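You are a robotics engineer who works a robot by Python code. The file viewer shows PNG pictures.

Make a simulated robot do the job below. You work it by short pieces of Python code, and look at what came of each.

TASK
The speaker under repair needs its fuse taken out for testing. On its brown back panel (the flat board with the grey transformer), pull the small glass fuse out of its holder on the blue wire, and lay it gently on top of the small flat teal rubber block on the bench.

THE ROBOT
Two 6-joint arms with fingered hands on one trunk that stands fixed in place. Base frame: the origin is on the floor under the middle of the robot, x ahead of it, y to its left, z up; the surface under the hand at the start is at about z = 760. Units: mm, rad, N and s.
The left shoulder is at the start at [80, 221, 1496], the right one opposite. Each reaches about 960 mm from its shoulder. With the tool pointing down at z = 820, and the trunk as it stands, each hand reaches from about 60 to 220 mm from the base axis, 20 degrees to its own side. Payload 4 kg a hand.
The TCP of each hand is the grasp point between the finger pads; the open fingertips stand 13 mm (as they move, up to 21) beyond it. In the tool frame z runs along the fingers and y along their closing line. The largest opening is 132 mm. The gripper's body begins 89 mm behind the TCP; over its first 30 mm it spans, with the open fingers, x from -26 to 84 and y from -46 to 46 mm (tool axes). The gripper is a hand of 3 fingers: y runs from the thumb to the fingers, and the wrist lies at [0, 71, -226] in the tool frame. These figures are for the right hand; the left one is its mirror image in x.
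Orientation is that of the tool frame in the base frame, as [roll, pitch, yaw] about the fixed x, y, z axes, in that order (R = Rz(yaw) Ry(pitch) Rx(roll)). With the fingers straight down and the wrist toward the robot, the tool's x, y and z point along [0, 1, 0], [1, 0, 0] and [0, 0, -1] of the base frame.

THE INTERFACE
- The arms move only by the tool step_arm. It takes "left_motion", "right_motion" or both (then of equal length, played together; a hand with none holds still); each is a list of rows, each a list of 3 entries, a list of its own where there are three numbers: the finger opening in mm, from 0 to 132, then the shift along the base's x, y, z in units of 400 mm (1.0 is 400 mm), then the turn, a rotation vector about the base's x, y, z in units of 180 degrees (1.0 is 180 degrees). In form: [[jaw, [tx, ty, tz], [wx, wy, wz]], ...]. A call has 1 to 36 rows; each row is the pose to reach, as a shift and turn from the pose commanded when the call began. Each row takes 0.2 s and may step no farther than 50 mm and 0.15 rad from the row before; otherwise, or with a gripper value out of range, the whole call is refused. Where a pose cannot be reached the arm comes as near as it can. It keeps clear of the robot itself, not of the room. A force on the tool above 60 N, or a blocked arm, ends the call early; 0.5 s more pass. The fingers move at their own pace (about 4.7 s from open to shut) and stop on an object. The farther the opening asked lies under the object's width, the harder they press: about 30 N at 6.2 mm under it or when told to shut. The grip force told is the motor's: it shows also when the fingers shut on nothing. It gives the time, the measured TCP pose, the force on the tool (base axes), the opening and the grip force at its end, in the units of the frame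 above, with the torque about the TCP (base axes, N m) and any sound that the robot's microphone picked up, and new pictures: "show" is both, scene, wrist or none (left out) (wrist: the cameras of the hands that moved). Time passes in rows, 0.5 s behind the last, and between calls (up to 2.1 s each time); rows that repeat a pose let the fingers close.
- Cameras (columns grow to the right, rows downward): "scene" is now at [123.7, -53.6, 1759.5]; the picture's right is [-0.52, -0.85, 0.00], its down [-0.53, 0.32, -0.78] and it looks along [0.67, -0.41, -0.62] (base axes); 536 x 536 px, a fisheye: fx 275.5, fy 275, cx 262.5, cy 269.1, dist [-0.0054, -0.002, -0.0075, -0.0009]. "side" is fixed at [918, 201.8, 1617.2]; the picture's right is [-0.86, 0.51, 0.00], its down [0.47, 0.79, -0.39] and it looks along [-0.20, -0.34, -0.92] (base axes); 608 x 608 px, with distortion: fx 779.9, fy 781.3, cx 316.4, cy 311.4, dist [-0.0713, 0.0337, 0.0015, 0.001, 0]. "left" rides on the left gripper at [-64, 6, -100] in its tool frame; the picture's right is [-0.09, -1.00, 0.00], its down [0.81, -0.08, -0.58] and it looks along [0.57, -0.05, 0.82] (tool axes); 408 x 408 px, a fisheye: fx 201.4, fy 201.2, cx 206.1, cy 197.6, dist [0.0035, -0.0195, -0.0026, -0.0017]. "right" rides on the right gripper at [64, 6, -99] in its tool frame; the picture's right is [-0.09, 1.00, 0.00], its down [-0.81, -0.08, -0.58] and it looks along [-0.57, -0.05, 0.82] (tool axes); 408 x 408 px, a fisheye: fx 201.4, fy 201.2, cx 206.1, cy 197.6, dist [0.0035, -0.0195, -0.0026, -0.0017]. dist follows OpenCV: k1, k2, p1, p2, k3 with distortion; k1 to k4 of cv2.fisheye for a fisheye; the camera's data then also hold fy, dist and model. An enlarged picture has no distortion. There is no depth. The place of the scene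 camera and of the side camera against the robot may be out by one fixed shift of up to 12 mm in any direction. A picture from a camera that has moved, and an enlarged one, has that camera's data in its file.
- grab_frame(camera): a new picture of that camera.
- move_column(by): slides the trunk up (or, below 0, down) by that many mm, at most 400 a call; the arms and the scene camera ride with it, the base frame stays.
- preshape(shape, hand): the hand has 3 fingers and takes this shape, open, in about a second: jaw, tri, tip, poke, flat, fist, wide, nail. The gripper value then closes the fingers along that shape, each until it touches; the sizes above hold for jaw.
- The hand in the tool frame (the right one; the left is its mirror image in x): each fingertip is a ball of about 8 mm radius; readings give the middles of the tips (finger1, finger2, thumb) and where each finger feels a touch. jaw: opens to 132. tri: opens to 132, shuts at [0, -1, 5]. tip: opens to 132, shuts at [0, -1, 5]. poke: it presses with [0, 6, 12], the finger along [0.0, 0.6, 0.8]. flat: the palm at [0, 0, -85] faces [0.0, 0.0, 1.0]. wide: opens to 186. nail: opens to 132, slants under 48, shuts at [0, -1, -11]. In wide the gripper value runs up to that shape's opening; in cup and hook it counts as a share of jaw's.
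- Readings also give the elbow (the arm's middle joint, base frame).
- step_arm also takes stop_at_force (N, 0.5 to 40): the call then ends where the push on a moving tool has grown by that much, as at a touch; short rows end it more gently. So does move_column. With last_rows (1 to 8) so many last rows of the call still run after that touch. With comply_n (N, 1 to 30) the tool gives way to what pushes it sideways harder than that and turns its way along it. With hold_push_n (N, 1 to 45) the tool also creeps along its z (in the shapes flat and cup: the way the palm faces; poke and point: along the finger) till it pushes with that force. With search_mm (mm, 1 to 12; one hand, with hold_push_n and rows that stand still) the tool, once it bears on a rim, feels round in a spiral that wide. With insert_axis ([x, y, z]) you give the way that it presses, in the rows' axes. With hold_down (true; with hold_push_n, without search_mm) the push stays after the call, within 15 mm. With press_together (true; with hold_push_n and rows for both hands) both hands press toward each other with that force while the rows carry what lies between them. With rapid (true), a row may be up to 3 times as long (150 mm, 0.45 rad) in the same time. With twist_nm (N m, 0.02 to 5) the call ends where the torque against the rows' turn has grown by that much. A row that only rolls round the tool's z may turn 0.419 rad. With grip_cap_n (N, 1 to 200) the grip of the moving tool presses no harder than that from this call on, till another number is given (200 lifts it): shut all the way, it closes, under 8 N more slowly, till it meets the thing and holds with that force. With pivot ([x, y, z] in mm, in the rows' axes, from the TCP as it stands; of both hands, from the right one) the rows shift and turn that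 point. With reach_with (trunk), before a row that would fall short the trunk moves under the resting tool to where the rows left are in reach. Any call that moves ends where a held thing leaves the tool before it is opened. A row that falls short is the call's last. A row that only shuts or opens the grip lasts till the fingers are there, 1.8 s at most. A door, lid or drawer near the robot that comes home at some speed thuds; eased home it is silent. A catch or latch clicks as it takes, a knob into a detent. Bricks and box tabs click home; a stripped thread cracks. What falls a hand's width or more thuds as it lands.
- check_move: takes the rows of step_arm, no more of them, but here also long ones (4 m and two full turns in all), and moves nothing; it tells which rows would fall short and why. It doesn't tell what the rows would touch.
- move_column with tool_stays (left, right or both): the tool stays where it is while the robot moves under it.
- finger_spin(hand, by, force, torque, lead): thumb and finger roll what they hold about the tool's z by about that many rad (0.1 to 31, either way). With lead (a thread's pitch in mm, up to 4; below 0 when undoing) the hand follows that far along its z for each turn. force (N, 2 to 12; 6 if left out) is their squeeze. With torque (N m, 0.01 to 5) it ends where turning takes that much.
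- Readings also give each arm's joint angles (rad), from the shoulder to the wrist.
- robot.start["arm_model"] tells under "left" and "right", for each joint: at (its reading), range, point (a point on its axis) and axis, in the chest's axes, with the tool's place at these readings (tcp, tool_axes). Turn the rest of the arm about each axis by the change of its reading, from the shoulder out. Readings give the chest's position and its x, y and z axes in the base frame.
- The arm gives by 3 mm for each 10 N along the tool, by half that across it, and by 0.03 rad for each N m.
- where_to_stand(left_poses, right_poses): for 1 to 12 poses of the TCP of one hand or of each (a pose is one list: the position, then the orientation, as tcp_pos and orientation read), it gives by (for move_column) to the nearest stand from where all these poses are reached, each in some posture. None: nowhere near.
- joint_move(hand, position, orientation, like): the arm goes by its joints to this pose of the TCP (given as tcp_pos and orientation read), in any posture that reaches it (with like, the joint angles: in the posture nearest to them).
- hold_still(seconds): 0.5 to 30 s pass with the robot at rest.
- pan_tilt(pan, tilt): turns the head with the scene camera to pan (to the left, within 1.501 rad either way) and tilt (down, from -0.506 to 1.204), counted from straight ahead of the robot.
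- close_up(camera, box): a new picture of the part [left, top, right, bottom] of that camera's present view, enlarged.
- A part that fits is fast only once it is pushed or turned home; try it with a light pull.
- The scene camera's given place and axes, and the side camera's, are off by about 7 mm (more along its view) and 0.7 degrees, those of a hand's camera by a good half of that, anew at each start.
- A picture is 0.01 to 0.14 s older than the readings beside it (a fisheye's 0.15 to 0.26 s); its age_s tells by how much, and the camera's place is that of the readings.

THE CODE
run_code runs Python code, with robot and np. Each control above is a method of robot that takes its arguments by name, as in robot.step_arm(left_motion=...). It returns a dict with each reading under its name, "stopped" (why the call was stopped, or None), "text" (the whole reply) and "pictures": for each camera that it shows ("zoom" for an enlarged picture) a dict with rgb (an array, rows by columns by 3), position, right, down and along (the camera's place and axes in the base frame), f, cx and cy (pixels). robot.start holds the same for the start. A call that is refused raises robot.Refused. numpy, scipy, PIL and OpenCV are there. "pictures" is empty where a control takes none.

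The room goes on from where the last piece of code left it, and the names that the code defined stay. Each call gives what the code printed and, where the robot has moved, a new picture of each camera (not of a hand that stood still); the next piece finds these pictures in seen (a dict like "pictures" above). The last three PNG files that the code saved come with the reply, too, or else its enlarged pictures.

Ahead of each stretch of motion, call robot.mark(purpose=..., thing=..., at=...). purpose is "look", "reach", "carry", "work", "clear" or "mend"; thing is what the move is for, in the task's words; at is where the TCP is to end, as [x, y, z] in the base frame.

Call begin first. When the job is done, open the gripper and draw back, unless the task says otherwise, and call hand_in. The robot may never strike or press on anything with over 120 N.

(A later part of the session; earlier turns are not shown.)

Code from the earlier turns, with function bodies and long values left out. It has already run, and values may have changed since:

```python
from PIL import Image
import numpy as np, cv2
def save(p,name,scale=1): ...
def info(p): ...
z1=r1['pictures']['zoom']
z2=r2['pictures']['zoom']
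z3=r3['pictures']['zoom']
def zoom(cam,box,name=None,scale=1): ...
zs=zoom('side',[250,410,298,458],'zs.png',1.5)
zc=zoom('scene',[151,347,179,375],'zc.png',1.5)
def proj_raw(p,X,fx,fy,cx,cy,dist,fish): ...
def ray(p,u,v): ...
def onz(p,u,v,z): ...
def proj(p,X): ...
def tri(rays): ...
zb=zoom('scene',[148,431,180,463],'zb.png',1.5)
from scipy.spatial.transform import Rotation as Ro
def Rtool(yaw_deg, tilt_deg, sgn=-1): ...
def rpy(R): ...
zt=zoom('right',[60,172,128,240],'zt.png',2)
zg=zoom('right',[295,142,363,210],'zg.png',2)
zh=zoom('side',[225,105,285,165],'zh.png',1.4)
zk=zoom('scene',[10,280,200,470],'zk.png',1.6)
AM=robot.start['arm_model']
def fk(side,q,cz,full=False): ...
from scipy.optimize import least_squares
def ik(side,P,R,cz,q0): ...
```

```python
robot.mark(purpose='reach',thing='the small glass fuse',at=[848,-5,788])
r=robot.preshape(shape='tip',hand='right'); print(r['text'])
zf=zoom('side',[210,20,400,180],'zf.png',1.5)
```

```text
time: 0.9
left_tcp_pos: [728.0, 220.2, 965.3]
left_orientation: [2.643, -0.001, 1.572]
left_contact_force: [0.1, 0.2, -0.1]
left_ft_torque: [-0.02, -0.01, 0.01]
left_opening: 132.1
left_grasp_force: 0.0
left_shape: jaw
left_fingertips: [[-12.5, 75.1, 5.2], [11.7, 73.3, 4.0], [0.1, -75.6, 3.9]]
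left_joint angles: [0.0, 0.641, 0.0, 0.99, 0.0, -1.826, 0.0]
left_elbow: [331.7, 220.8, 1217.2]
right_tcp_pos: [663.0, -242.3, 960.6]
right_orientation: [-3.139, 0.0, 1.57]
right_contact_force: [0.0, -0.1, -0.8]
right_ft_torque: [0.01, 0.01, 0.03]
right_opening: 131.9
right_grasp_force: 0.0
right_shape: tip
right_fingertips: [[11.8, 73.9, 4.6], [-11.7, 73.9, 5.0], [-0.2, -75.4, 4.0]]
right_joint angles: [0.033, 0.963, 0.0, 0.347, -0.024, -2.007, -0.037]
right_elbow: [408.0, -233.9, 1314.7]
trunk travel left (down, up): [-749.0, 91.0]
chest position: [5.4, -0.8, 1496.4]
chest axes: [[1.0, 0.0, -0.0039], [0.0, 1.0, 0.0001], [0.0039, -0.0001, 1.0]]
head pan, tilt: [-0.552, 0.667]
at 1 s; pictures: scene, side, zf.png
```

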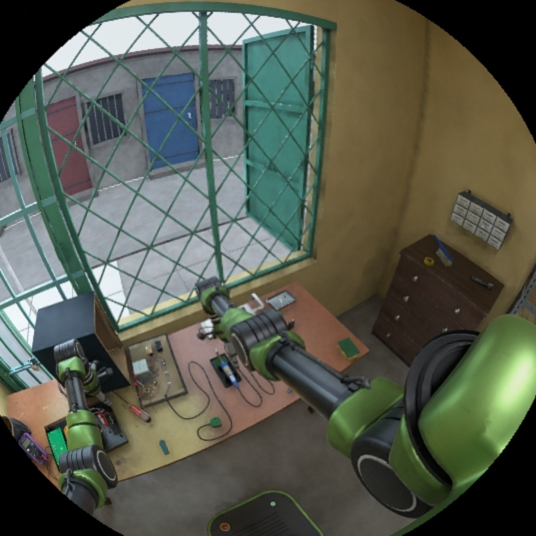

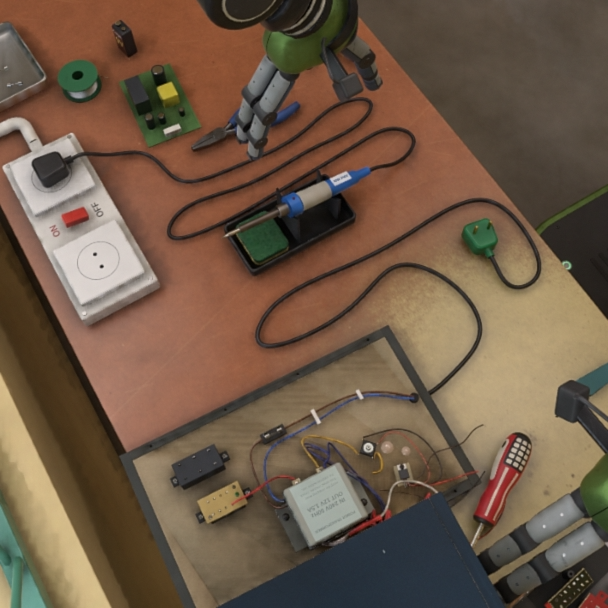

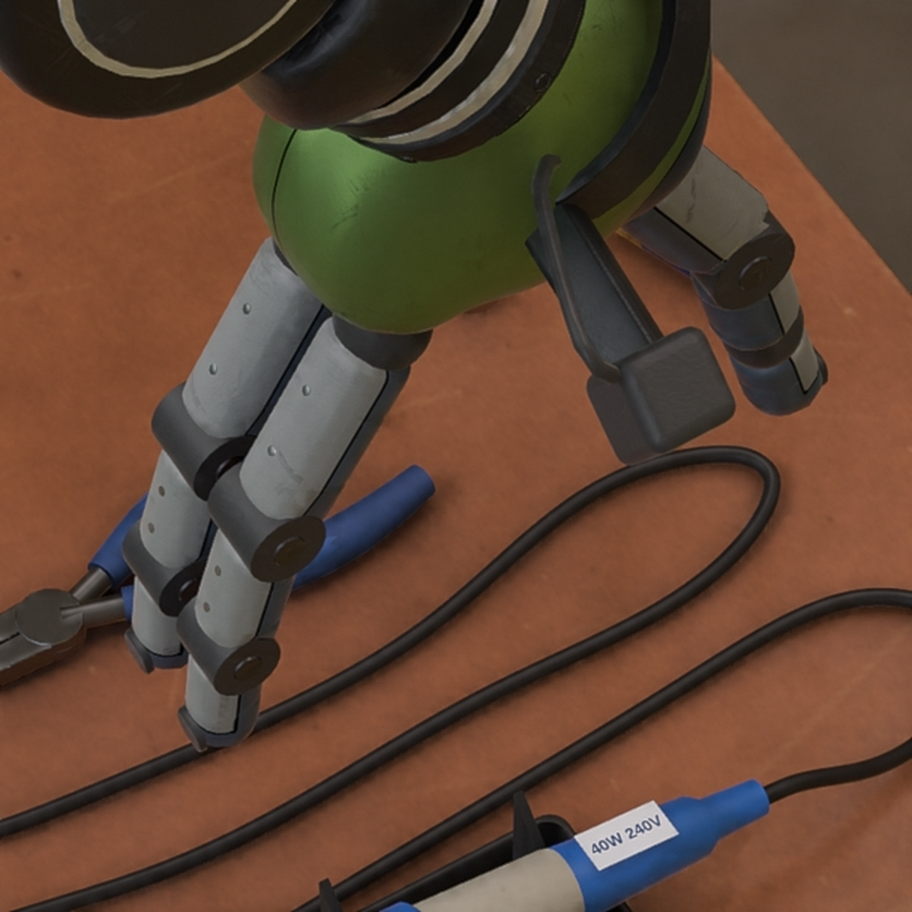

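```python
def Rof(r,side): return Ro.from_euler('xyz',r[side+'_orientation']).as_matrix()
cmd={s:[np.array(r[s+'_tcp_pos'],float),Rof(r,s)] for s in ('left','right')}
def ease(s): return 0.5-0.5*np.cos(np.pi*s)
def rows(side,P,R,jaw,n,via=None):
    P0,R0=cmd[side];P=np.array(P,float);w=Ro.from_matrix(R@R0.T).as_rotvec();out=[]
    for i in range(1,n+1):
        s=ease(i/n)
        if via is None: p=P0+(P-P0)*s
        else:
            c=[P0]+[np.array(v,float) for v in via]+[P]
            while len(c)>1: c=[c[k]*(1-s)+c[k+1]*s for k in range(len(c)-1)]
            p=c[0]
        out.append([float(jaw),[float(x) for x in (p-P0)/400],[float(x) for x in w*s/np.pi]])
    return out
def Rleft(tau,yaw):
    t=np.radians(tau);z=np.array([np.sin(t),0,-np.cos(t)]);y=np.array([np.cos(t),0,np.sin(t)])
    return Ro.from_euler('z',yaw,degrees=True).as_matrix()@np.column_stack([np.cross(y,z),y,z])
PL=np.array([715,320,975.]);RL=Rleft(80,9)
PR=np.array([750,-60,930.]);RR=Rtool(-4,22)
for cz in (1496,1300,1200,1100,1050):
    q,e=ik('left',PL,RL,cz,AM['left']['at']);q2,e2=ik('right',PR,RR,cz,[-.2,1,0,.5,.6,-1,1.5])
    print(cz,q,round(e,1),fk('left',q,cz,True)[2][3],'|',q2,round(e2,1),fk('right',q2,cz,True)[2][3])
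ml=rows('left',PL,RL,132,20);mr=rows('right',PR,RR,18,20)
print(robot.check_move(left_motion=ml,right_motion=mr)['text'])
```

```text
1496 [ 0.16  0.15  0.    1.4  -0.   -0.85  0.  ] 0.0 [ 170.91  234.43 1130.78] | [-0.17  0.64  0.    0.81  0.71 -1.03  1.42] 0.0 [ 330.3  -179.75 1217.8 ]
1300 [ 0.16  0.22  0.    1.88 -0.   -1.41  0.  ] 0.0 [197.65 238.61 942.71] | [-0.17  0.67  0.    1.33  0.6  -1.48  1.77] 0.0 [ 338.9  -178.32 1030.01]
1200 [ 0.16  0.36  0.    2.01 -0.   -1.68  0.  ] 0.0 [246.71 246.29 863.36] | [-0.17  0.79  0.    1.43  0.59 -1.66  1.89] 0.0 [ 368.97 -173.31  963.47]
1100 [ 0.16  0.57  0.    2.07 -0.   -1.93  0.  ] 0.0 [309.89 256.19 804.  ] | [-0.16  0.96  0.    1.44  0.61 -1.8   1.99] 0.0 [ 403.41 -167.57  914.9 ]
1050 [ 0.16  0.66  0.    2.07 -0.   -2.01  0.  ] 5.7 [337.39 260.49 778.21] | [-0.16  1.05  0.    1.41  0.62 -1.86  2.03] 0.0 [ 419.46 -164.89  897.27]
every row is in reach
left fingertips at the last pose, as now bent (base frame): [[733.0, 312.0, 1048.0], [729.0, 335.0, 1048.0], [705.0, 319.0, 902.0]]
right fingertips at the last pose, as now bent (base frame): [[754.0, -135.0, 932.0], [731.0, -133.0, 923.0], [753.0, 15.0, 928.0]]
at 1 s; pictures: scene, side
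```

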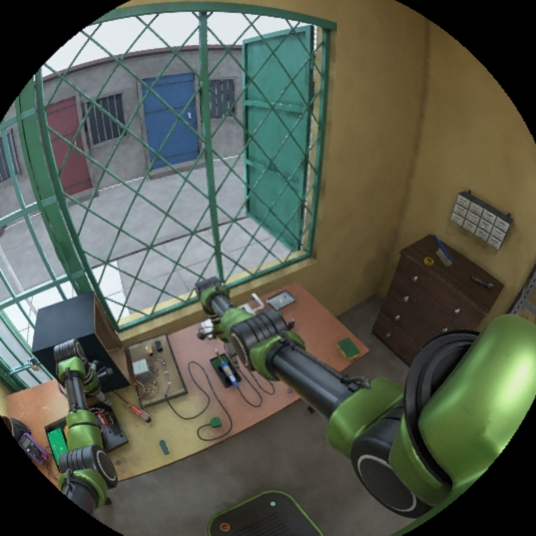

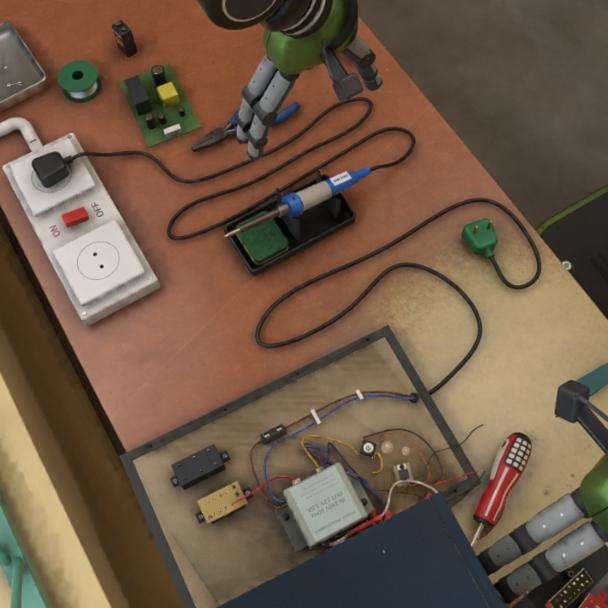

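```python
c2=onz(zk,391/1.6,155/1.6,1121);c1=onz(zk,582/1.6,95/1.6,1121);print(c1,c2)
assert c2[0]>790
PL=np.array([715,320,990.]);RL=Rleft(85,9)
ml=rows('left',PL,RL,132,20);mr=rows('right',PR,RR,16,20)
r=robot.step_arm(left_motion=ml,right_motion=mr);print(r['text'])
cmd['left']=[PL,RL];cmd['right']=[PR,RR]
```

```text
[ 808.35  164.63 1121.  ] [ 837.1  437.3 1121. ]
time: 6.3
left_tcp_pos: [713.7, 321.3, 991.4]
left_orientation: [1.661, -0.001, 1.725]
left_contact_force: [0.1, -0.4, -0.3]
left_ft_torque: [0.04, 0.01, 0.02]
left_opening: 132.1
left_grasp_force: 0.1
left_shape: jaw
left_fingertips: [[-12.5, 75.1, 5.2], [11.7, 73.3, 4.0], [0.1, -75.6, 3.9]]
left_joint angles: [0.157, 0.108, 0.0, 1.443, 0.003, -0.764, -0.005]
left_elbow: [158.3, 231.6, 1127.5]
right_tcp_pos: [745.9, -58.8, 932.4]
right_orientation: [-3.142, -0.383, -0.072]
right_contact_force: [-0.5, 0.1, 0.4]
right_ft_torque: [-0.01, -0.01, -0.03]
right_opening: 15.4
right_grasp_force: 0.1
right_shape: tip
right_fingertips: [[11.5, 15.4, 5.4], [-12.2, 14.3, 5.0], [-0.9, -16.8, 4.5]]
right_joint angles: [-0.166, 0.604, 0.0, 0.887, 0.693, -1.061, 1.454]
right_elbow: [318.9, -181.3, 1207.9]
left joints allow a turn about the tool's z of: [2.793, -2.793]
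right joints allow a turn about the tool's z of: [1.047, -0.873]
trunk travel left (down, up): [-749.0, 91.0]
chest position: [3.7, 0.8, 1497.0]
chest axes: [[1.0, 0.0, -0.0028], [0.0, 1.0, -0.0004], [0.0028, 0.0004, 1.0]]
head pan, tilt: [-0.552, 0.667]
at 6 s; pictures: scene, right, left, side
```

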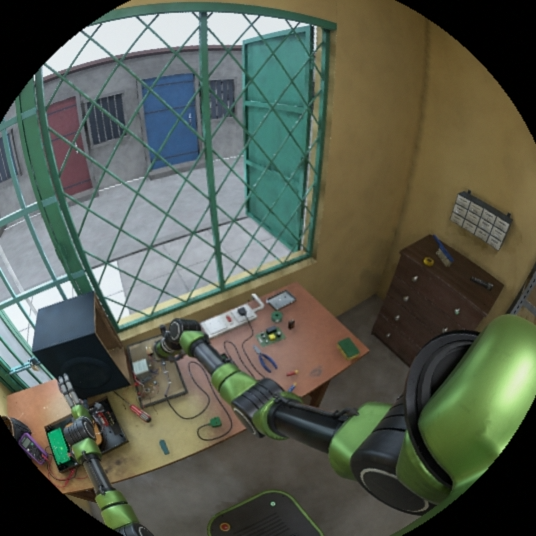

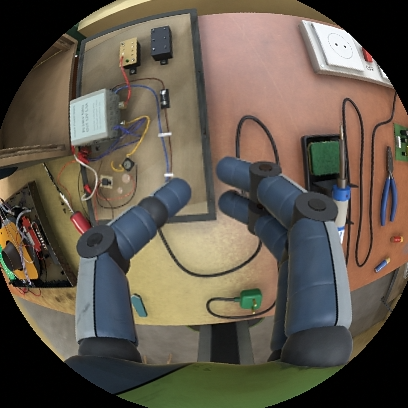

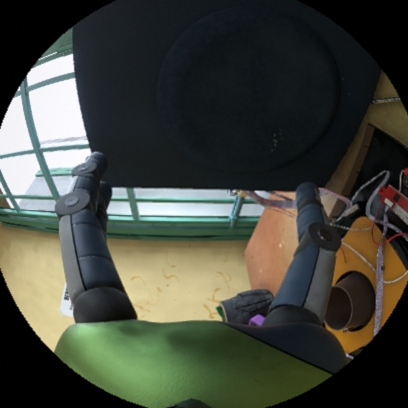

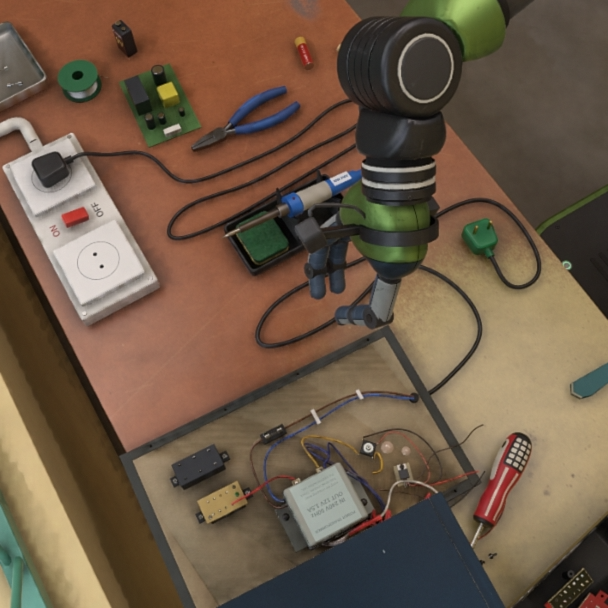

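```python
r0=r
za=zoom('right',[130,130,290,250],'za.png',2.2)
zb_=zoom('side',[295,245,395,345],'zb_.png',1.5)
zfu=zoom('right',[135,68,195,128],'zfu.png',2.2)
print(info(za),info(zb_),info(zfu))
```

```text
{'position': array([ 769.2,  -66.2, 1047.8]), 'right': array([-0.16, -0.99, -0.03]), 'down': array([-0.96,  0.15,  0.23]), 'along': array([-0.22,  0.07, -0.97]), 'f': 465.9, 'cx': 192.5, 'cy': 224.5, 'age_s': 0.211, 'rgb': (408, 408, 3)} {'position': array([ 918. ,  201.8, 1617.2]), 'right': array([-0.86,  0.51,  0.  ]), 'down': array([ 0.47,  0.79, -0.39]), 'along': array([-0.2 , -0.34, -0.92]), 'f': 4738.0, 'cx': 129.8, 'cy': 403.8, 'age_s': 0.028, 'rgb': (608, 608, 3)} {'position': array([ 769.2,  -66.2, 1047.8]), 'right': array([-0.16, -0.99, -0.03]), 'down': array([-0.96,  0.15,  0.23]), 'along': array([-0.22,  0.07, -0.97]), 'f': 934.0, 'cx': 434.7, 'cy': 744.7, 'age_s': 0.211, 'rgb': (408, 408, 3)}
at 6 s; pictures: za.png, zb_.png, zfu.png
```

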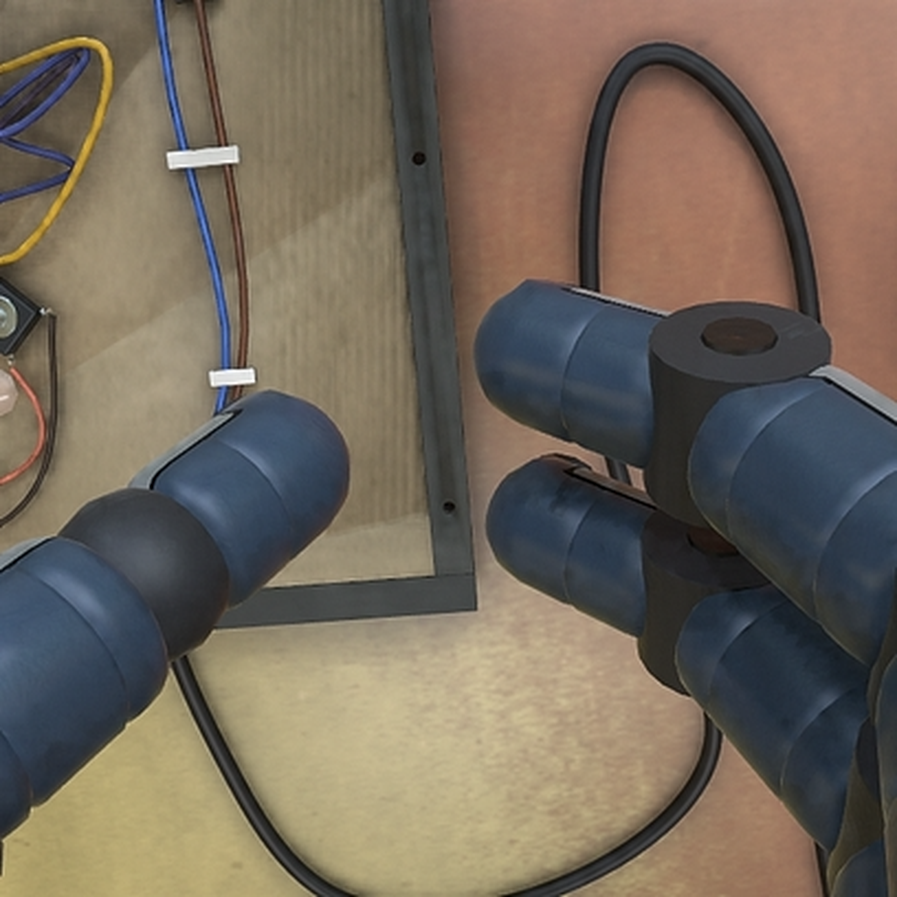

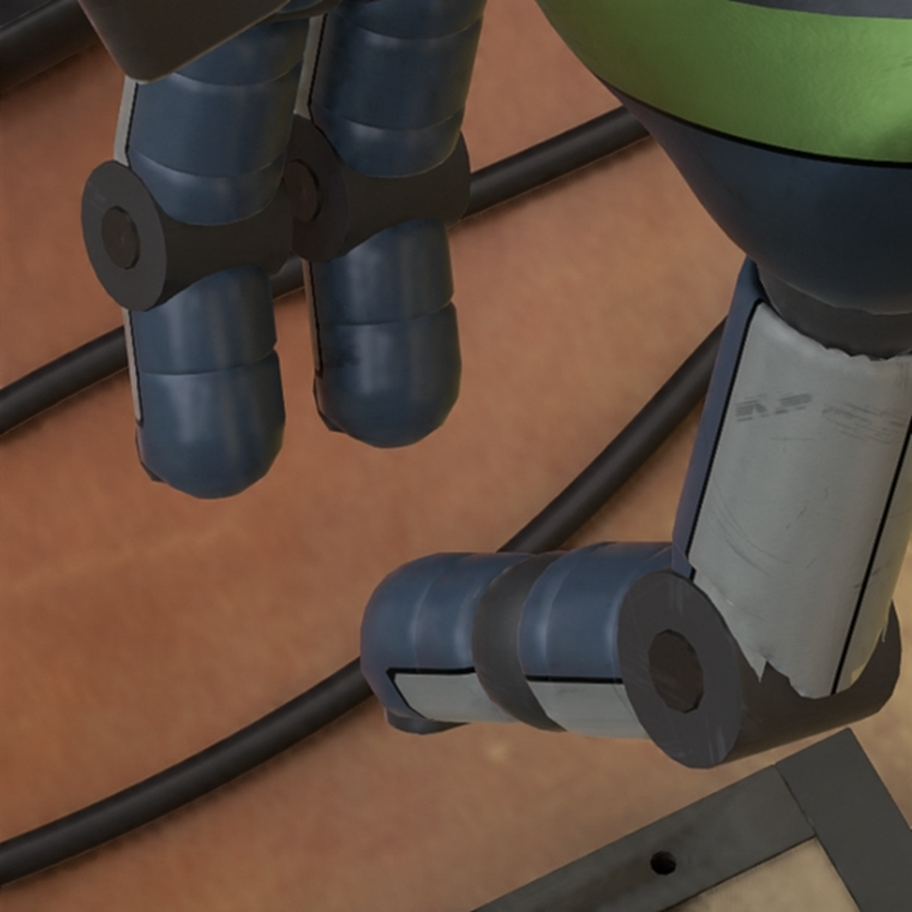

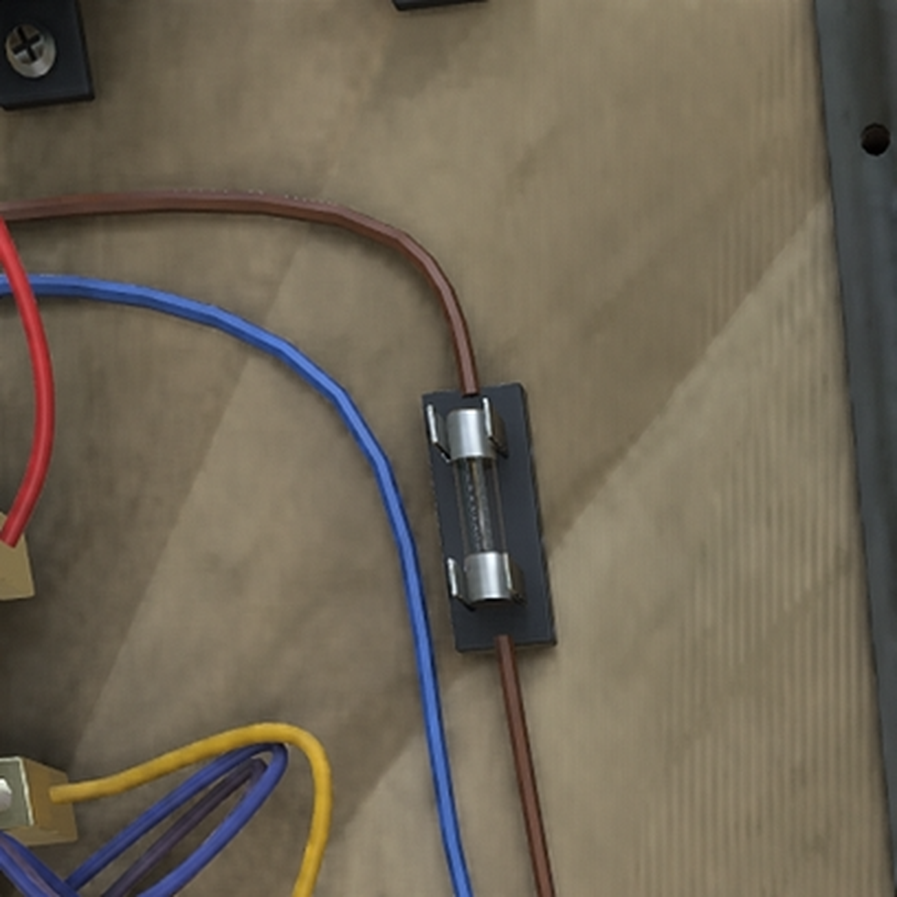

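```python
np.set_printoptions(precision=2,suppress=True,linewidth=160)
def toolcam(p,r,side='right'):
    R=Rof(r,side);P=np.array(r[side+'_tcp_pos'])
    q=dict(p);q['position']=R.T@(p['position']-P)
    for k in('right','down','along'):q[k]=R.T@p[k]
    return q
def onx(p,u,v,x):
    o,d=ray(p,u,v); return o+d*(x-o[0])/d[0]
ta=toolcam(za,r0);print(ta['position'],ta['right'],ta['down'],ta['along'])
for t in r0['right_fingertips']: print(t,proj(ta,t)*2.2, proj(zb_,Rof(r0,'right')@np.array(t)+r0['right_tcp_pos'])*1.5)
print('f1 DIP hub',onx(ta,738/2.2,335/2.2,22),onx(ta,740/2.2,343/2.2,20.5))
print('thumb IP',onx(ta,143/2.2,575/2.2,-0.9))
zw=zoom('right',[60,120,360,400],'zw.png',2.2)
# holder features
A=lambda u,v:ray(zs,u/1.5-.17,v/1.5-.17);B=lambda u,v:ray(zfu,u/2.2-.27,v/2.2-.27)
for n,a,b in [('base ++',(274,651),(422,395)),('base +-',(185,473),(521,382)),('base --',(614,258),(553,640)),('base -+',(705,433),(456,650)),
  ('cap+',(323,494),(471,435)),('cap-',(562,379),(487,578)),('clip+ L',(336,528),(432,421)),('clip+ R',(287,430),(487,414)),('clip- L',(588,402),(452,577)),('clip- R',(539,305),(506,570)),('wire+',(237,553),(470,391)),('wire-',(648,347),(504,639))]:
    print(n,tri([A(*a),B(*b)]))
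print('hole',tri([ray(z1,31,162),B(875,139)]))
print('screw',tri([ray(z1,25,420),B(29,48)]))
```

```text
[ 65.18   5.74 -98.15] [-0.09  1.    0.  ] [-0.81 -0.08 -0.58] [-0.57 -0.05  0.82]
[11.5, 15.4, 5.4] [553.68 345.53] [151.85 360.47]
[-12.2, 14.3, 5.0] [548.98 517.68] [340.01 318.19]
[-0.9, -16.8, 4.5] [287.52 464.06] [389.04 576.7 ]
f1 DIP hub [ 22.    29.71 -15.78] [ 20.5   30.33 -14.49]
thumb IP [ -0.9  -30.08 -14.81]
base ++ (array([866.84,  -3.53, 770.77]), [4.38, 4.38])
base +- (array([866.14, -15.61, 770.75]), [4.56, 4.56])
base -- (array([837.94, -13.78, 768.27]), [4.02, 4.02])
base -+ (array([838.69,  -1.64, 768.9 ]), [3.93, 3.93])
cap+ (array([860.16,  -9.25, 774.55]), [4.45, 4.45])
cap- (array([844.75,  -7.93, 773.43]), [4.19, 4.19])
clip+ L (array([860.82,  -5.93, 779.2 ]), [4.4, 4.4])
clip+ R (array([860.41, -12.49, 779.28]), [4.47, 4.47])
clip- L (array([844.43,  -4.76, 777.8 ]), [4.01, 4.01])
clip- R (array([844.03, -11.32, 777.85]), [4.12, 4.12])
wire+ (array([865.91,  -9.54, 771.72]), [4.45, 4.45])
wire- (array([838.95,  -7.87, 768.91]), [3.95, 3.95])
hole (array([884.39, -61.66, 771.28]), [4.9, 4.9])
screw (array([899.73,   8.42, 817.25]), [11.83, 11.83])
at 6 s; pictures: zw.png
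```

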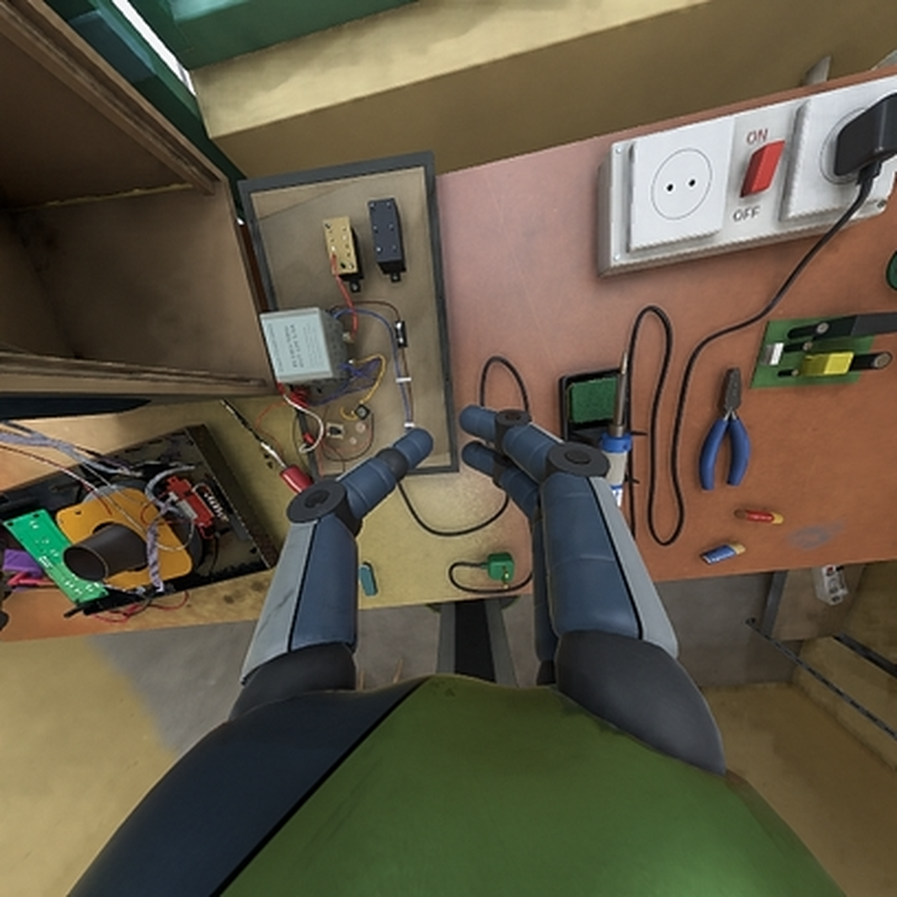

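```python
zbl_s=zoom('side',[548,350,608,410],'zbl_s.png',1.0)
zbl_r=zoom('right',[110,275,170,335],'zbl_r.png',1.5)
zwi=zoom('right',[85,60,185,160],'zwi.png',2.2)
def pinchR(yaw,tilt,roll,th,f2):
    # contact line thumb->finger2 across the fuse; roll>0 lifts the thumb
    c=np.array(f2,float)-np.array(th,float);c/=np.linalg.norm(c)
    z=np.array([0,0,1.]);z=z-c*(c@z);z/=np.linalg.norm(z)
    T=np.column_stack([np.cross(c,z),c,z])
    e=np.array([np.cos(np.radians(yaw)),np.sin(np.radians(yaw)),0])
    return Ro.from_rotvec(e*np.radians(roll)).as_matrix()@Rtool(yaw,tilt)@T.T
th=np.array([-0.9,-10.2,4.0]);f2=np.array([-12.2,8.4,4.8]);pc=(th*8+f2*8.8)/16.8
for cz in (1146,1096):
  for t in (30,32,34,36):
    R=pinchR(-4.2,t,3,th,f2);P=np.array([853,-9,783])-R@pc
    q,e=ik('right',P,R,cz,[-.2,1,0,.5,1,-1,1]);print(cz,t,P,q,round(e,1),fk('right',q,cz,True)[2][3])
```

```text
1146 30 [856.31  -6.28 789.92] [-0.23  1.27  0.    0.21  0.57 -1.22  1.06] 1.1 [ 439.65 -139.03 1070.96]
1146 32 [856.07  -6.27 790.02] [-0.23  1.15  0.    0.45  0.55 -1.3   1.11] 0.0 [ 428.14 -140.45 1027.69]
1146 34 [855.83  -6.26 790.12] [-0.23  1.09  0.    0.57  0.53 -1.31  1.13] 0.0 [ 419.83 -141.13 1005.21]
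1146 36 [855.59  -6.25 790.21] [-0.24  1.04  0.    0.66  0.52 -1.32  1.13] 0.0 [ 412.58 -141.6   988.59]
1096 30 [856.31  -6.28 789.92] [-0.22  1.21  0.    0.49  0.54 -1.41  1.17] 0.0 [ 434.46 -140.26  998.38]
1096 32 [856.07  -6.27 790.02] [-0.23  1.15  0.    0.6   0.53 -1.42  1.19] 0.0 [ 427.78 -140.53  976.56]
1096 34 [855.83  -6.26 790.12] [-0.23  1.1   0.    0.69  0.52 -1.43  1.19] 0.0 [ 421.62 -140.71  959.86]
1096 36 [855.59  -6.25 790.21] [-0.24  1.06  0.    0.76  0.51 -1.42  1.19] 0.0 [ 415.72 -140.85  945.8 ]
at 6 s; pictures: zbl_s.png, zbl_r.png, zwi.png
```

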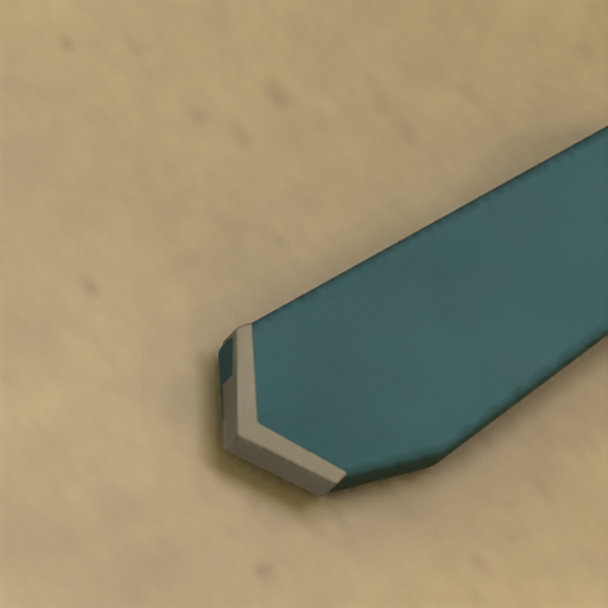

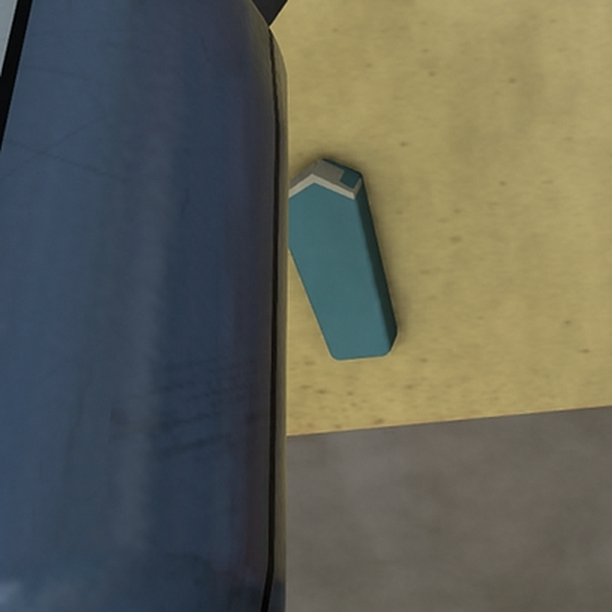

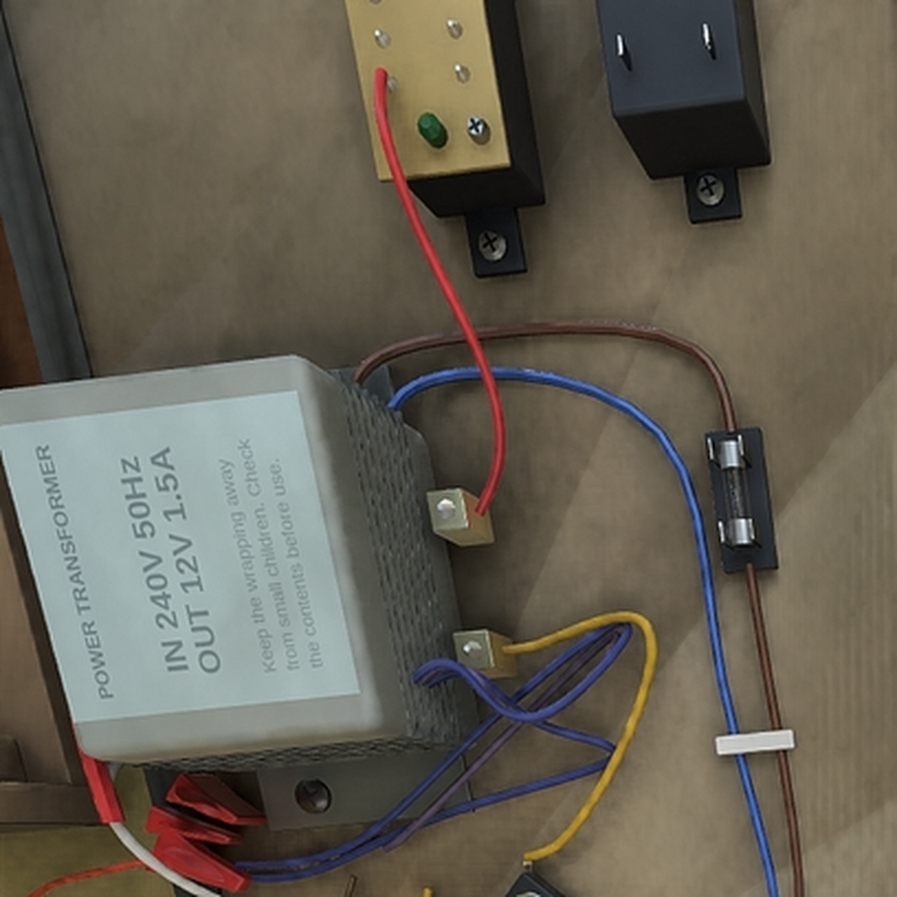

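```python
def px(u,v,s): return ((u+.5)/s-.5,(v+.5)/s-.5)
obs=[]
def ob(name,*items):
    for p,cam,s,u,v in items: obs.append((name,p,cam,px(u,v,s)))
S=lambda p,s,u,v:(p,'side',s,u,v);C=lambda p,s,u,v:(p,'scene',s,u,v);H=lambda p,s,u,v:(p,'right',s,u,v)
ob('b++',S(zs,1.5,274,651),H(zfu,2.2,422,395))
ob('b+-',S(zs,1.5,185,473),H(zfu,2.2,521,382),C(zc,1.5,403,380))
ob('b--',S(zs,1.5,614,258),H(zfu,2.2,553,640),C(zc,1.5,416,441))
ob('b-+',S(zs,1.5,705,433),H(zfu,2.2,456,650),C(zc,1.5,381,455))
ob('cap+',S(zs,1.5,323,494),H(zfu,2.2,471,435),C(zc,1.5,387,394))
ob('cap-',S(zs,1.5,562,379),H(zfu,2.2,487,578),C(zc,1.5,393,427))
ob('h1',S(z1,1,31,162),H(zfu,2.2,875,139),C(zc,1.5,512,286))
ob('h2',S(z2,1,213,105),H(za,2.2,419,158),C(zc,1.5,569,487))
ob('h3',S(z2,1,363,32),H(za,2.2,449,506),C(zc,1.5,634,713))
ob('t1',S(z1,1,424,566),H(zwi,2.2,447,507),C(zc,1.5,204,474))
ob('t2',S(z1,1,553,497),H(zwi,2.2,470,649))
ob('s1',S(z1,1,25,420),H(zwi,2.2,709,188),C(zc,1.5,367,289))
ob('s2',S(z2,1,101,362),H(zwi,2.2,492,245),C(zc,1.5,236,351))
ob('s3',S(z1,1,77,589),H(zwi,2.2,477,126),C(zc,1.5,241,290))
ob('blk',S(zbl_s,1,258,422),H(zbl_r,1.5,315,183),C(zb,1.5,402,246))
ob('blk2',S(zbl_s,1,252,325),H(zbl_r,1.5,354,199),C(zb,1.5,446,249))
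ob('yel',S(z1,1,460,322),H(zwi,2.2,645,620),C(zc,1.5,335,490))
ob('pur',S(z1,1,602,347),H(zwi,2.2,522,716),C(zc,1.5,240,560))
ob('tie',S(z1,1,529,200),H(zwi,2.2,754,741),C(zc,1.5,408,539))
known={}
for n,t,a,b in zip(('f1','f2','th'),r0['right_fingertips'],[(211,425),(388,375),(442,635)],[(546,351),(549,521),(277,464)]):
    known[n]=Rof(r0,'right')@np.array(t)+r0['right_tcp_pos'];ob(n,S(zb_,1.5,*a),H(za,2.2,*b))
def corr(p,d):
    M=np.column_stack([p['right'],p['down'],p['along']]);q=dict(p)
    q['position']=p['position']+M@d[:3];M2=M@Ro.from_rotvec(np.radians(d[3:])).as_matrix()
    q['right'],q['down'],q['along']=M2.T
    return q
cams=['side','scene','right']
def BA():
    names=list(dict.fromkeys(o[0] for o in obs))
    X0=np.array([tri([ray(o[1],*o[3]) for o in obs if o[0]==n])[0] if n not in known else known[n] for n in names])
    sig=np.array([[6,6,8,.5,.5,.5],[6,6,8,.5,.5,.5],[2,2,3,.3,.3,.3]])
    def f(x):
        D=x[:18].reshape(3,6);X=dict(zip(names,x[18:].reshape(-1,3)));res=list((D/sig).ravel())
        for n,p,c,uv in obs:
            q=corr(p,D[cams.index(c)]);dist=np.linalg.norm(X[n]-q['position'])
            res+=list((proj(q,X[n])-uv)/(1.5 if n not in('yel','pur') else 8))
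        for n in known: res+=list((X[n]-known[n])/0.8)
        return np.array(res)
    s=least_squares(f,np.r_[np.zeros(18),X0.ravel()],loss='soft_l1')
    return dict(zip(cams,s.x[:18].reshape(3,6))),dict(zip(names,s.x[18:].reshape(-1,3))),s
D,X,s=BA();print(D);print(np.abs(s.fun).max(),np.sqrt(np.mean(s.fun**2)))
for n in X: print(n,X[n],known.get(n,''))
```

```text
{'side': array([-3.15, -1.97, -1.06,  0.33, -0.19,  0.38]), 'scene': array([ 2.94, -0.29,  0.14,  0.15,  0.05, -0.04]), 'right': array([ 0.61, -0.43,  2.28, -0.05,  0.05, -0.04])}
2.2568657424787872 0.3885558319236001
b++ [866.51  -8.91 777.03] 
b+- [865.75 -20.76 776.96] 
b-- [837.96 -18.87 776.93] 
b-+ [838.73  -7.01 777.29] 
cap+ [859.81 -14.47 781.06] 
cap- [844.6  -13.13 781.22] 
h1 [884.14 -66.32 775.85] 
h2 [793.28 -60.08 776.  ] 
h3 [702.87 -53.98 775.03] 
t1 [858.32  47.28 786.33] 
t2 [830.18  49.05 787.7 ] 
s1 [910.51 -19.91 778.01] 
s2 [909.12  27.67 777.41] 
s3 [917.8   18.77 797.65] 
blk [532.92 119.94 765.02] 
blk2 [526.06 110.31 764.82] 
yel [828.06   9.9  787.29] 
pur [809.39  33.65 807.75] 
tie [802.13  -6.53 777.82] 
f1 [757.03 -74.48 931.46] [757.44 -75.07 931.69]
f2 [735.6  -72.76 923.29] [735.45 -72.39 923.21]
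th [748.15 -42.06 928.16] [747.96 -42.11 927.88]
at 6 s; pictures: none, as the robot has not moved
```

```python
zws=zoom('side',[285,420,365,500],'zws.png',1.5)
zwr=zoom('right',[105,98,165,158],'zwr.png',2.2)
im=Image.fromarray(zc['rgb']).crop((100,290,260,450)).resize((800,800),Image.BICUBIC);im.save('zc2.png')
tw=toolcam(corr(zw,D['right']),r0)
print('thumb hub',onx(tw,*px(314,498,2.2),11.5),'f1 PIP',onx(tw,*px(578,459,2.2),23),'f1 DIP',onx(tw,*px(512,415,2.2),21.5), 'thumb IP',onx(tw,*px(391,461,2.2),-0.5))
print('thumb hub tri',Rof(r0,'right').T@(tri([ray(corr(zw,D['right']),*px(314,498,2.2)),ray(corr(zb_,D['side']),*px(673,672,1.5))])[0]-r0['right_tcp_pos']))
print('f1 DIP tri',Rof(r0,'right').T@(tri([ray(corr(za,D['right']),*px(738,335,2.2)),ray(corr(zb_,D['side']),*px(118,238,1.5))])[0]-r0['right_tcp_pos']))
```

```text
thumb hub [ 11.5  -46.92 -45.11] f1 PIP [ 23.    40.58 -47.51] f1 DIP [ 21.5   29.87 -13.28] thumb IP [ -0.5  -29.88 -10.87]
thumb hub tri [ 10.35 -48.32 -43.66]
f1 DIP tri [18.54 31.92 -8.42]
at 6 s; pictures: zws.png, zwr.png, zc2.png
```

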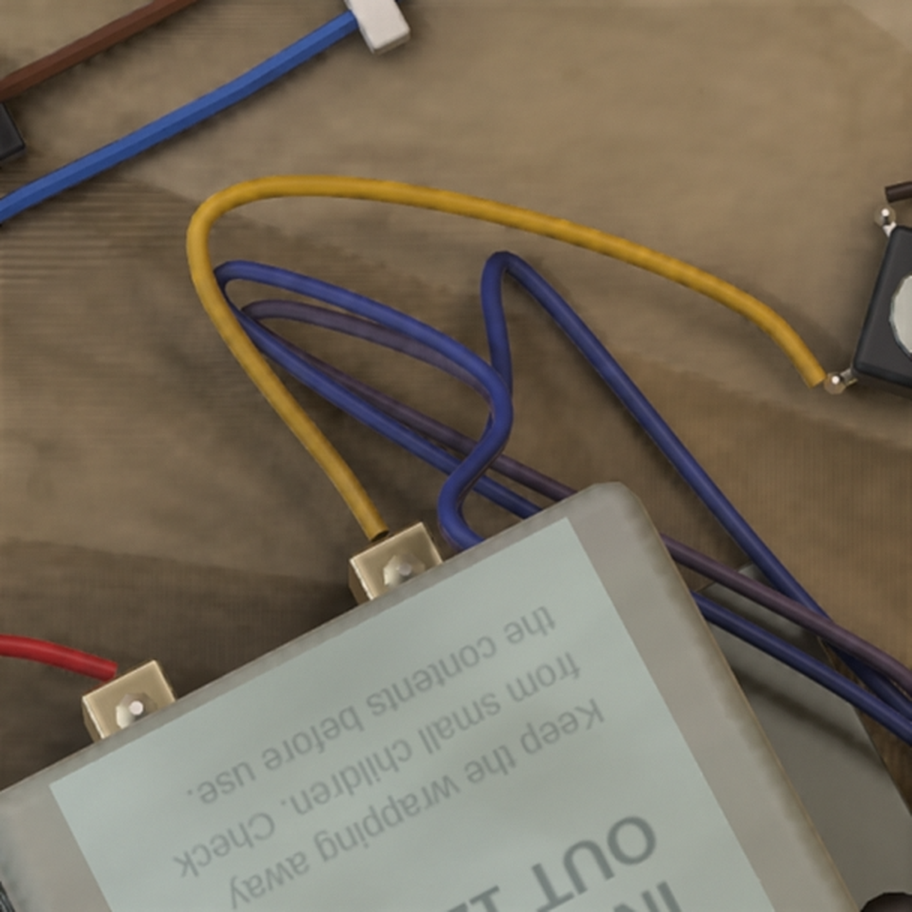

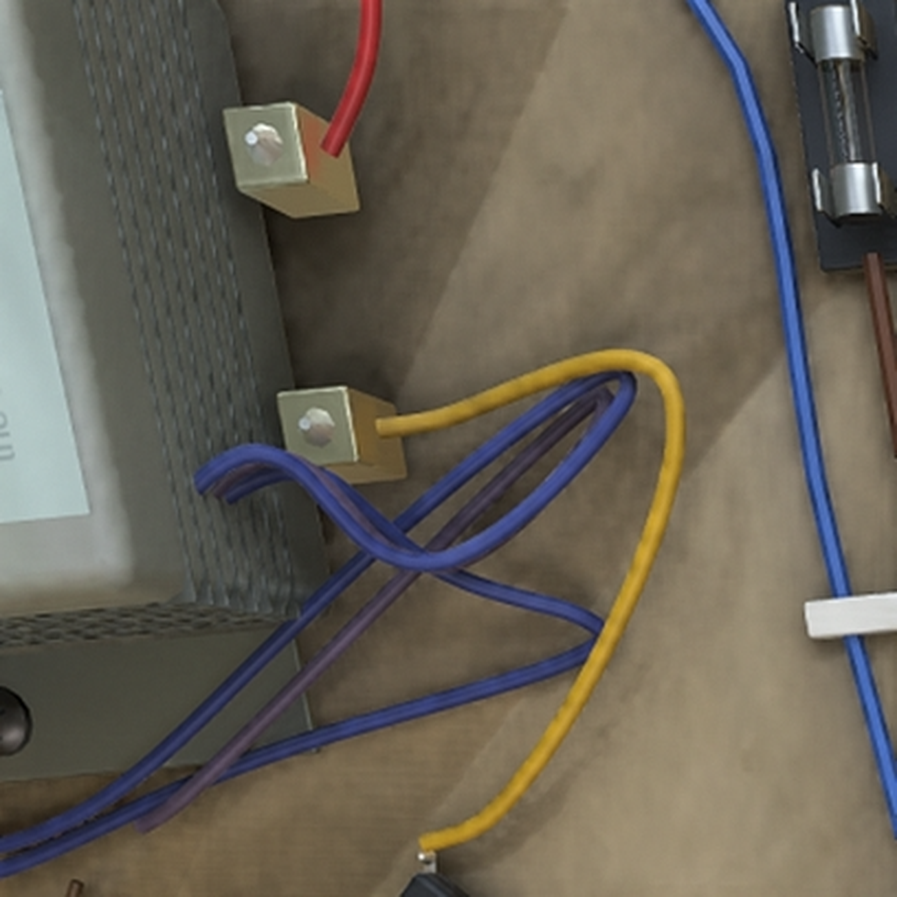

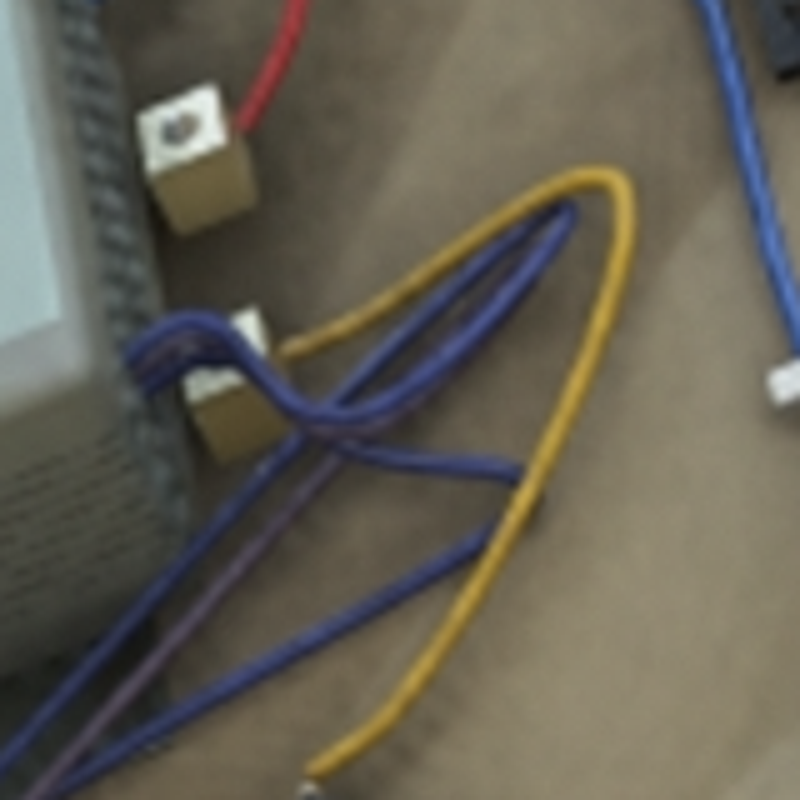

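```python
obs=[o for o in obs if o[0] not in('pur','yel')]
D,X,s=BA();print(D,X['cap+'],X['cap-'],X['blk'])
cs=corr(zws,D['side']);cr=corr(zwr,D['right']);cc=corr(zc,D['scene'])
def T3(a,b,c=None):
    R_=[ray(cs,*px(*a,1.5)),ray(cr,*px(*b,2.2))]
    if c: u,v=px(*c,5);R_.append(ray(cc,u+100,v+290))
    return tri(R_)
W={'p1':T3((448,512),(262,453),(190,320)),'p2':T3((480,455),(335,512),(260,380)),'p3':T3((503,400),(430,563),(345,415)),'p4':T3((380,313),(545,492),(485,320)),'p5':T3((225,270),(625,383),(570,212)),
 'p6':T3((500,258),(603,635),(535,495)),'y1':T3((380,535),(380,428),(280,350)),'y2':T3((200,235),(635,360),(605,178)),'y3':T3((300,186),(675,440),(622,240)),'y4':T3((600,243),(575,708),(490,560)),'y5':T3((820,380),(422,843),(312,770))}
for k in W: print(k,W[k])
print('label corner',T3((568,517),(88,515)))
F=(X['cap+']+X['cap-'])/2
def segd(p,a,b):
    t=np.clip((p-a)@(b-a)/((b-a)@(b-a)),0,1);return np.linalg.norm(p-a-t*(b-a))
for t,ro in ((31,0),(31,5),(31,10)):
    R=pinchR(-3.9,t,ro,th,f2);P=F+[0,0,4]-R@pc
    pts={'th':[-.9,-16,4.5],'ip':[-.5,-30,-12],'mcp':[0,-47.5,-44],'base':[0,-35,-88],'f2':[-12,14.3,5],'f2dip':[-12,30,-13],'f2pip':[-12,41,-47],'f1':[12,15,5],'cam':[64,6,-99]}
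    Q={k:P+R@np.array(v) for k,v in pts.items()};print(t,ro,{k:v.round(0).tolist() for k,v in Q.items()})
    print({k:round(min(segd(W[k][0],Q['th'],Q['ip'])-9,segd(W[k][0],Q['ip'],Q['mcp'])-11,segd(W[k][0],Q['mcp'],Q['base'])-12),1) for k in W})
```

```text
{'side': array([-3.35, -2.12, -1.01,  0.32, -0.18,  0.37]), 'scene': array([ 2.76, -0.1 , -0.13,  0.17,  0.05, -0.06]), 'right': array([ 0.62, -0.44,  2.33, -0.05,  0.05, -0.05])} [859.78 -14.44 781.02] [844.57 -13.1  781.19] [532.83 119.96 764.93]
p1 (array([824.85,  49.37, 800.69]), [0.35, 0.07, 0.4])
p2 (array([818.84,  45.48, 795.11]), [0.49, 0.33, 0.48])
p3 (array([813.76,  39.95, 788.91]), [0.57, 0.5, 0.52])
p4 (array([819.11,  26.05, 786.23]), [0.74, 0.02, 0.72])
p5 (array([829.03,  15.17, 783.86]), [0.19, 0.23, 0.19])
p6 (array([804.74,  26.42, 776.  ]), [0.39, 0.31, 0.28])
y1 (array([829.49,  44.28, 782.62]), [0.04, 0.28, 0.31])
y2 (array([829.75,  11.7 , 786.74]), [0.23, 1.32, 1.17])
y3 (array([820.54,  11.26, 786.8 ]), [1.81, 1.62, 0.22])
y4 (array([796.73,  30.96, 780.18]), [0.37, 0.58, 0.77])
y5 (array([785.12,  52.59, 778.09]), [0.05, 0.18, 0.17])
label corner (array([817.95,  58.6 , 819.69]), [0.15, 0.15])
31 0 {'th': [851.0, 3.0, 783.0], 'ip': [838.0, 16.0, 793.0], 'mcp': [815.0, 34.0, 816.0], 'base': [797.0, 26.0, 857.0], 'f2': [854.0, -29.0, 787.0], 'f2dip': [851.0, -42.0, 807.0], 'f2pip': [837.0, -49.0, 839.0], 'f1': [873.0, -19.0, 797.0], 'cam': [857.0, 21.0, 906.0]}
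{'p1': np.float64(10.9), 'p2': np.float64(10.7), 'p3': np.float64(13.2), 'p4': np.float64(7.6), 'p5': np.float64(1.8), 'p6': np.float64(24.6), 'y1': np.float64(17.4), 'y2': np.float64(0.3), 'y3': np.float64(7.6), 'y4': np.float64(27.3), 'y5': np.float64(39.5)}
31 5 {'th': [851.0, 3.0, 784.0], 'ip': [838.0, 16.0, 796.0], 'mcp': [815.0, 32.0, 819.0], 'base': [797.0, 20.0, 860.0], 'f2': [854.0, -29.0, 785.0], 'f2dip': [850.0, -44.0, 804.0], 'f2pip': [837.0, -54.0, 836.0], 'f1': [873.0, -20.0, 797.0], 'cam': [856.0, 10.0, 908.0]}
{'p1': np.float64(14.6), 'p2': np.float64(14.6), 'p3': np.float64(16.7), 'p4': np.float64(10.1), 'p5': np.float64(3.6), 'p6': np.float64(26.9), 'y1': np.float64(20.3), 'y2': np.float64(1.6), 'y3': np.float64(8.6), 'y4': np.float64(29.9), 'y5': np.float64(43.3)}
31 10 {'th': [851.0, 3.0, 786.0], 'ip': [838.0, 15.0, 798.0], 'mcp': [815.0, 28.0, 823.0], 'base': [797.0, 13.0, 862.0], 'f2': [854.0, -29.0, 784.0], 'f2dip': [850.0, -45.0, 802.0], 'f2pip': [837.0, -58.0, 832.0], 'f1': [873.0, -21.0, 796.0], 'cam': [855.0, -0.0, 910.0]}
{'p1': np.float64(18.3), 'p2': np.float64(18.3), 'p3': np.float64(20.1), 'p4': np.float64(12.6), 'p5': np.float64(5.6), 'p6': np.float64(29.2), 'y1': np.float64(23.0), 'y2': np.float64(3.1), 'y3': np.float64(9.7), 'y4': np.float64(32.4), 'y5': np.float64(47.1)}
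at 6 s; pictures: none, as the robot has not moved
```

```python
robot.mark(purpose='reach',thing='the small glass fuse',at=[855,-11,792])
r=robot.move_column(by=-400,tool_stays='both');print(r['text'])
```

```text
time: 12.6
left_tcp_pos: [713.7, 322.1, 992.1]
left_orientation: [1.661, -0.001, 1.725]
left_contact_force: [0.6, 0.0, -0.7]
left_ft_torque: [0.0, 0.01, 0.0]
left_opening: 132.1
left_grasp_force: 0.1
left_shape: jaw
left_fingertips: [[-12.5, 75.1, 5.2], [11.7, 73.3, 4.0], [0.1, -75.6, 3.9]]
left_joint angles: [0.159, 0.55, 0.0, 2.114, 0.003, -1.876, -0.003]
left_elbow: [306.5, 256.3, 796.6]
right_tcp_pos: [747.1, -59.5, 932.9]
right_orientation: [3.141, -0.383, -0.073]
right_contact_force: [-0.8, -1.0, -0.3]
right_ft_torque: [-0.01, 0.0, -0.03]
right_opening: 15.4
right_grasp_force: 0.1
right_shape: tip
right_fingertips: [[11.5, 15.4, 5.4], [-12.2, 14.3, 5.0], [-0.9, -16.8, 4.5]]
right_joint angles: [-0.166, 0.953, 0.0, 1.471, 0.613, -1.824, 2.014]
right_elbow: [401.1, -164.2, 912.6]
trunk travel left (down, up): [-349.0, 491.0]
chest position: [4.0, -0.0, 1097.3]
chest axes: [[1.0, 0.0, -0.0037], [0.0, 1.0, -0.0006], [0.0037, 0.0006, 1.0]]
head pan, tilt: [-0.552, 0.667]
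at 13 s; pictures: scene, side
```

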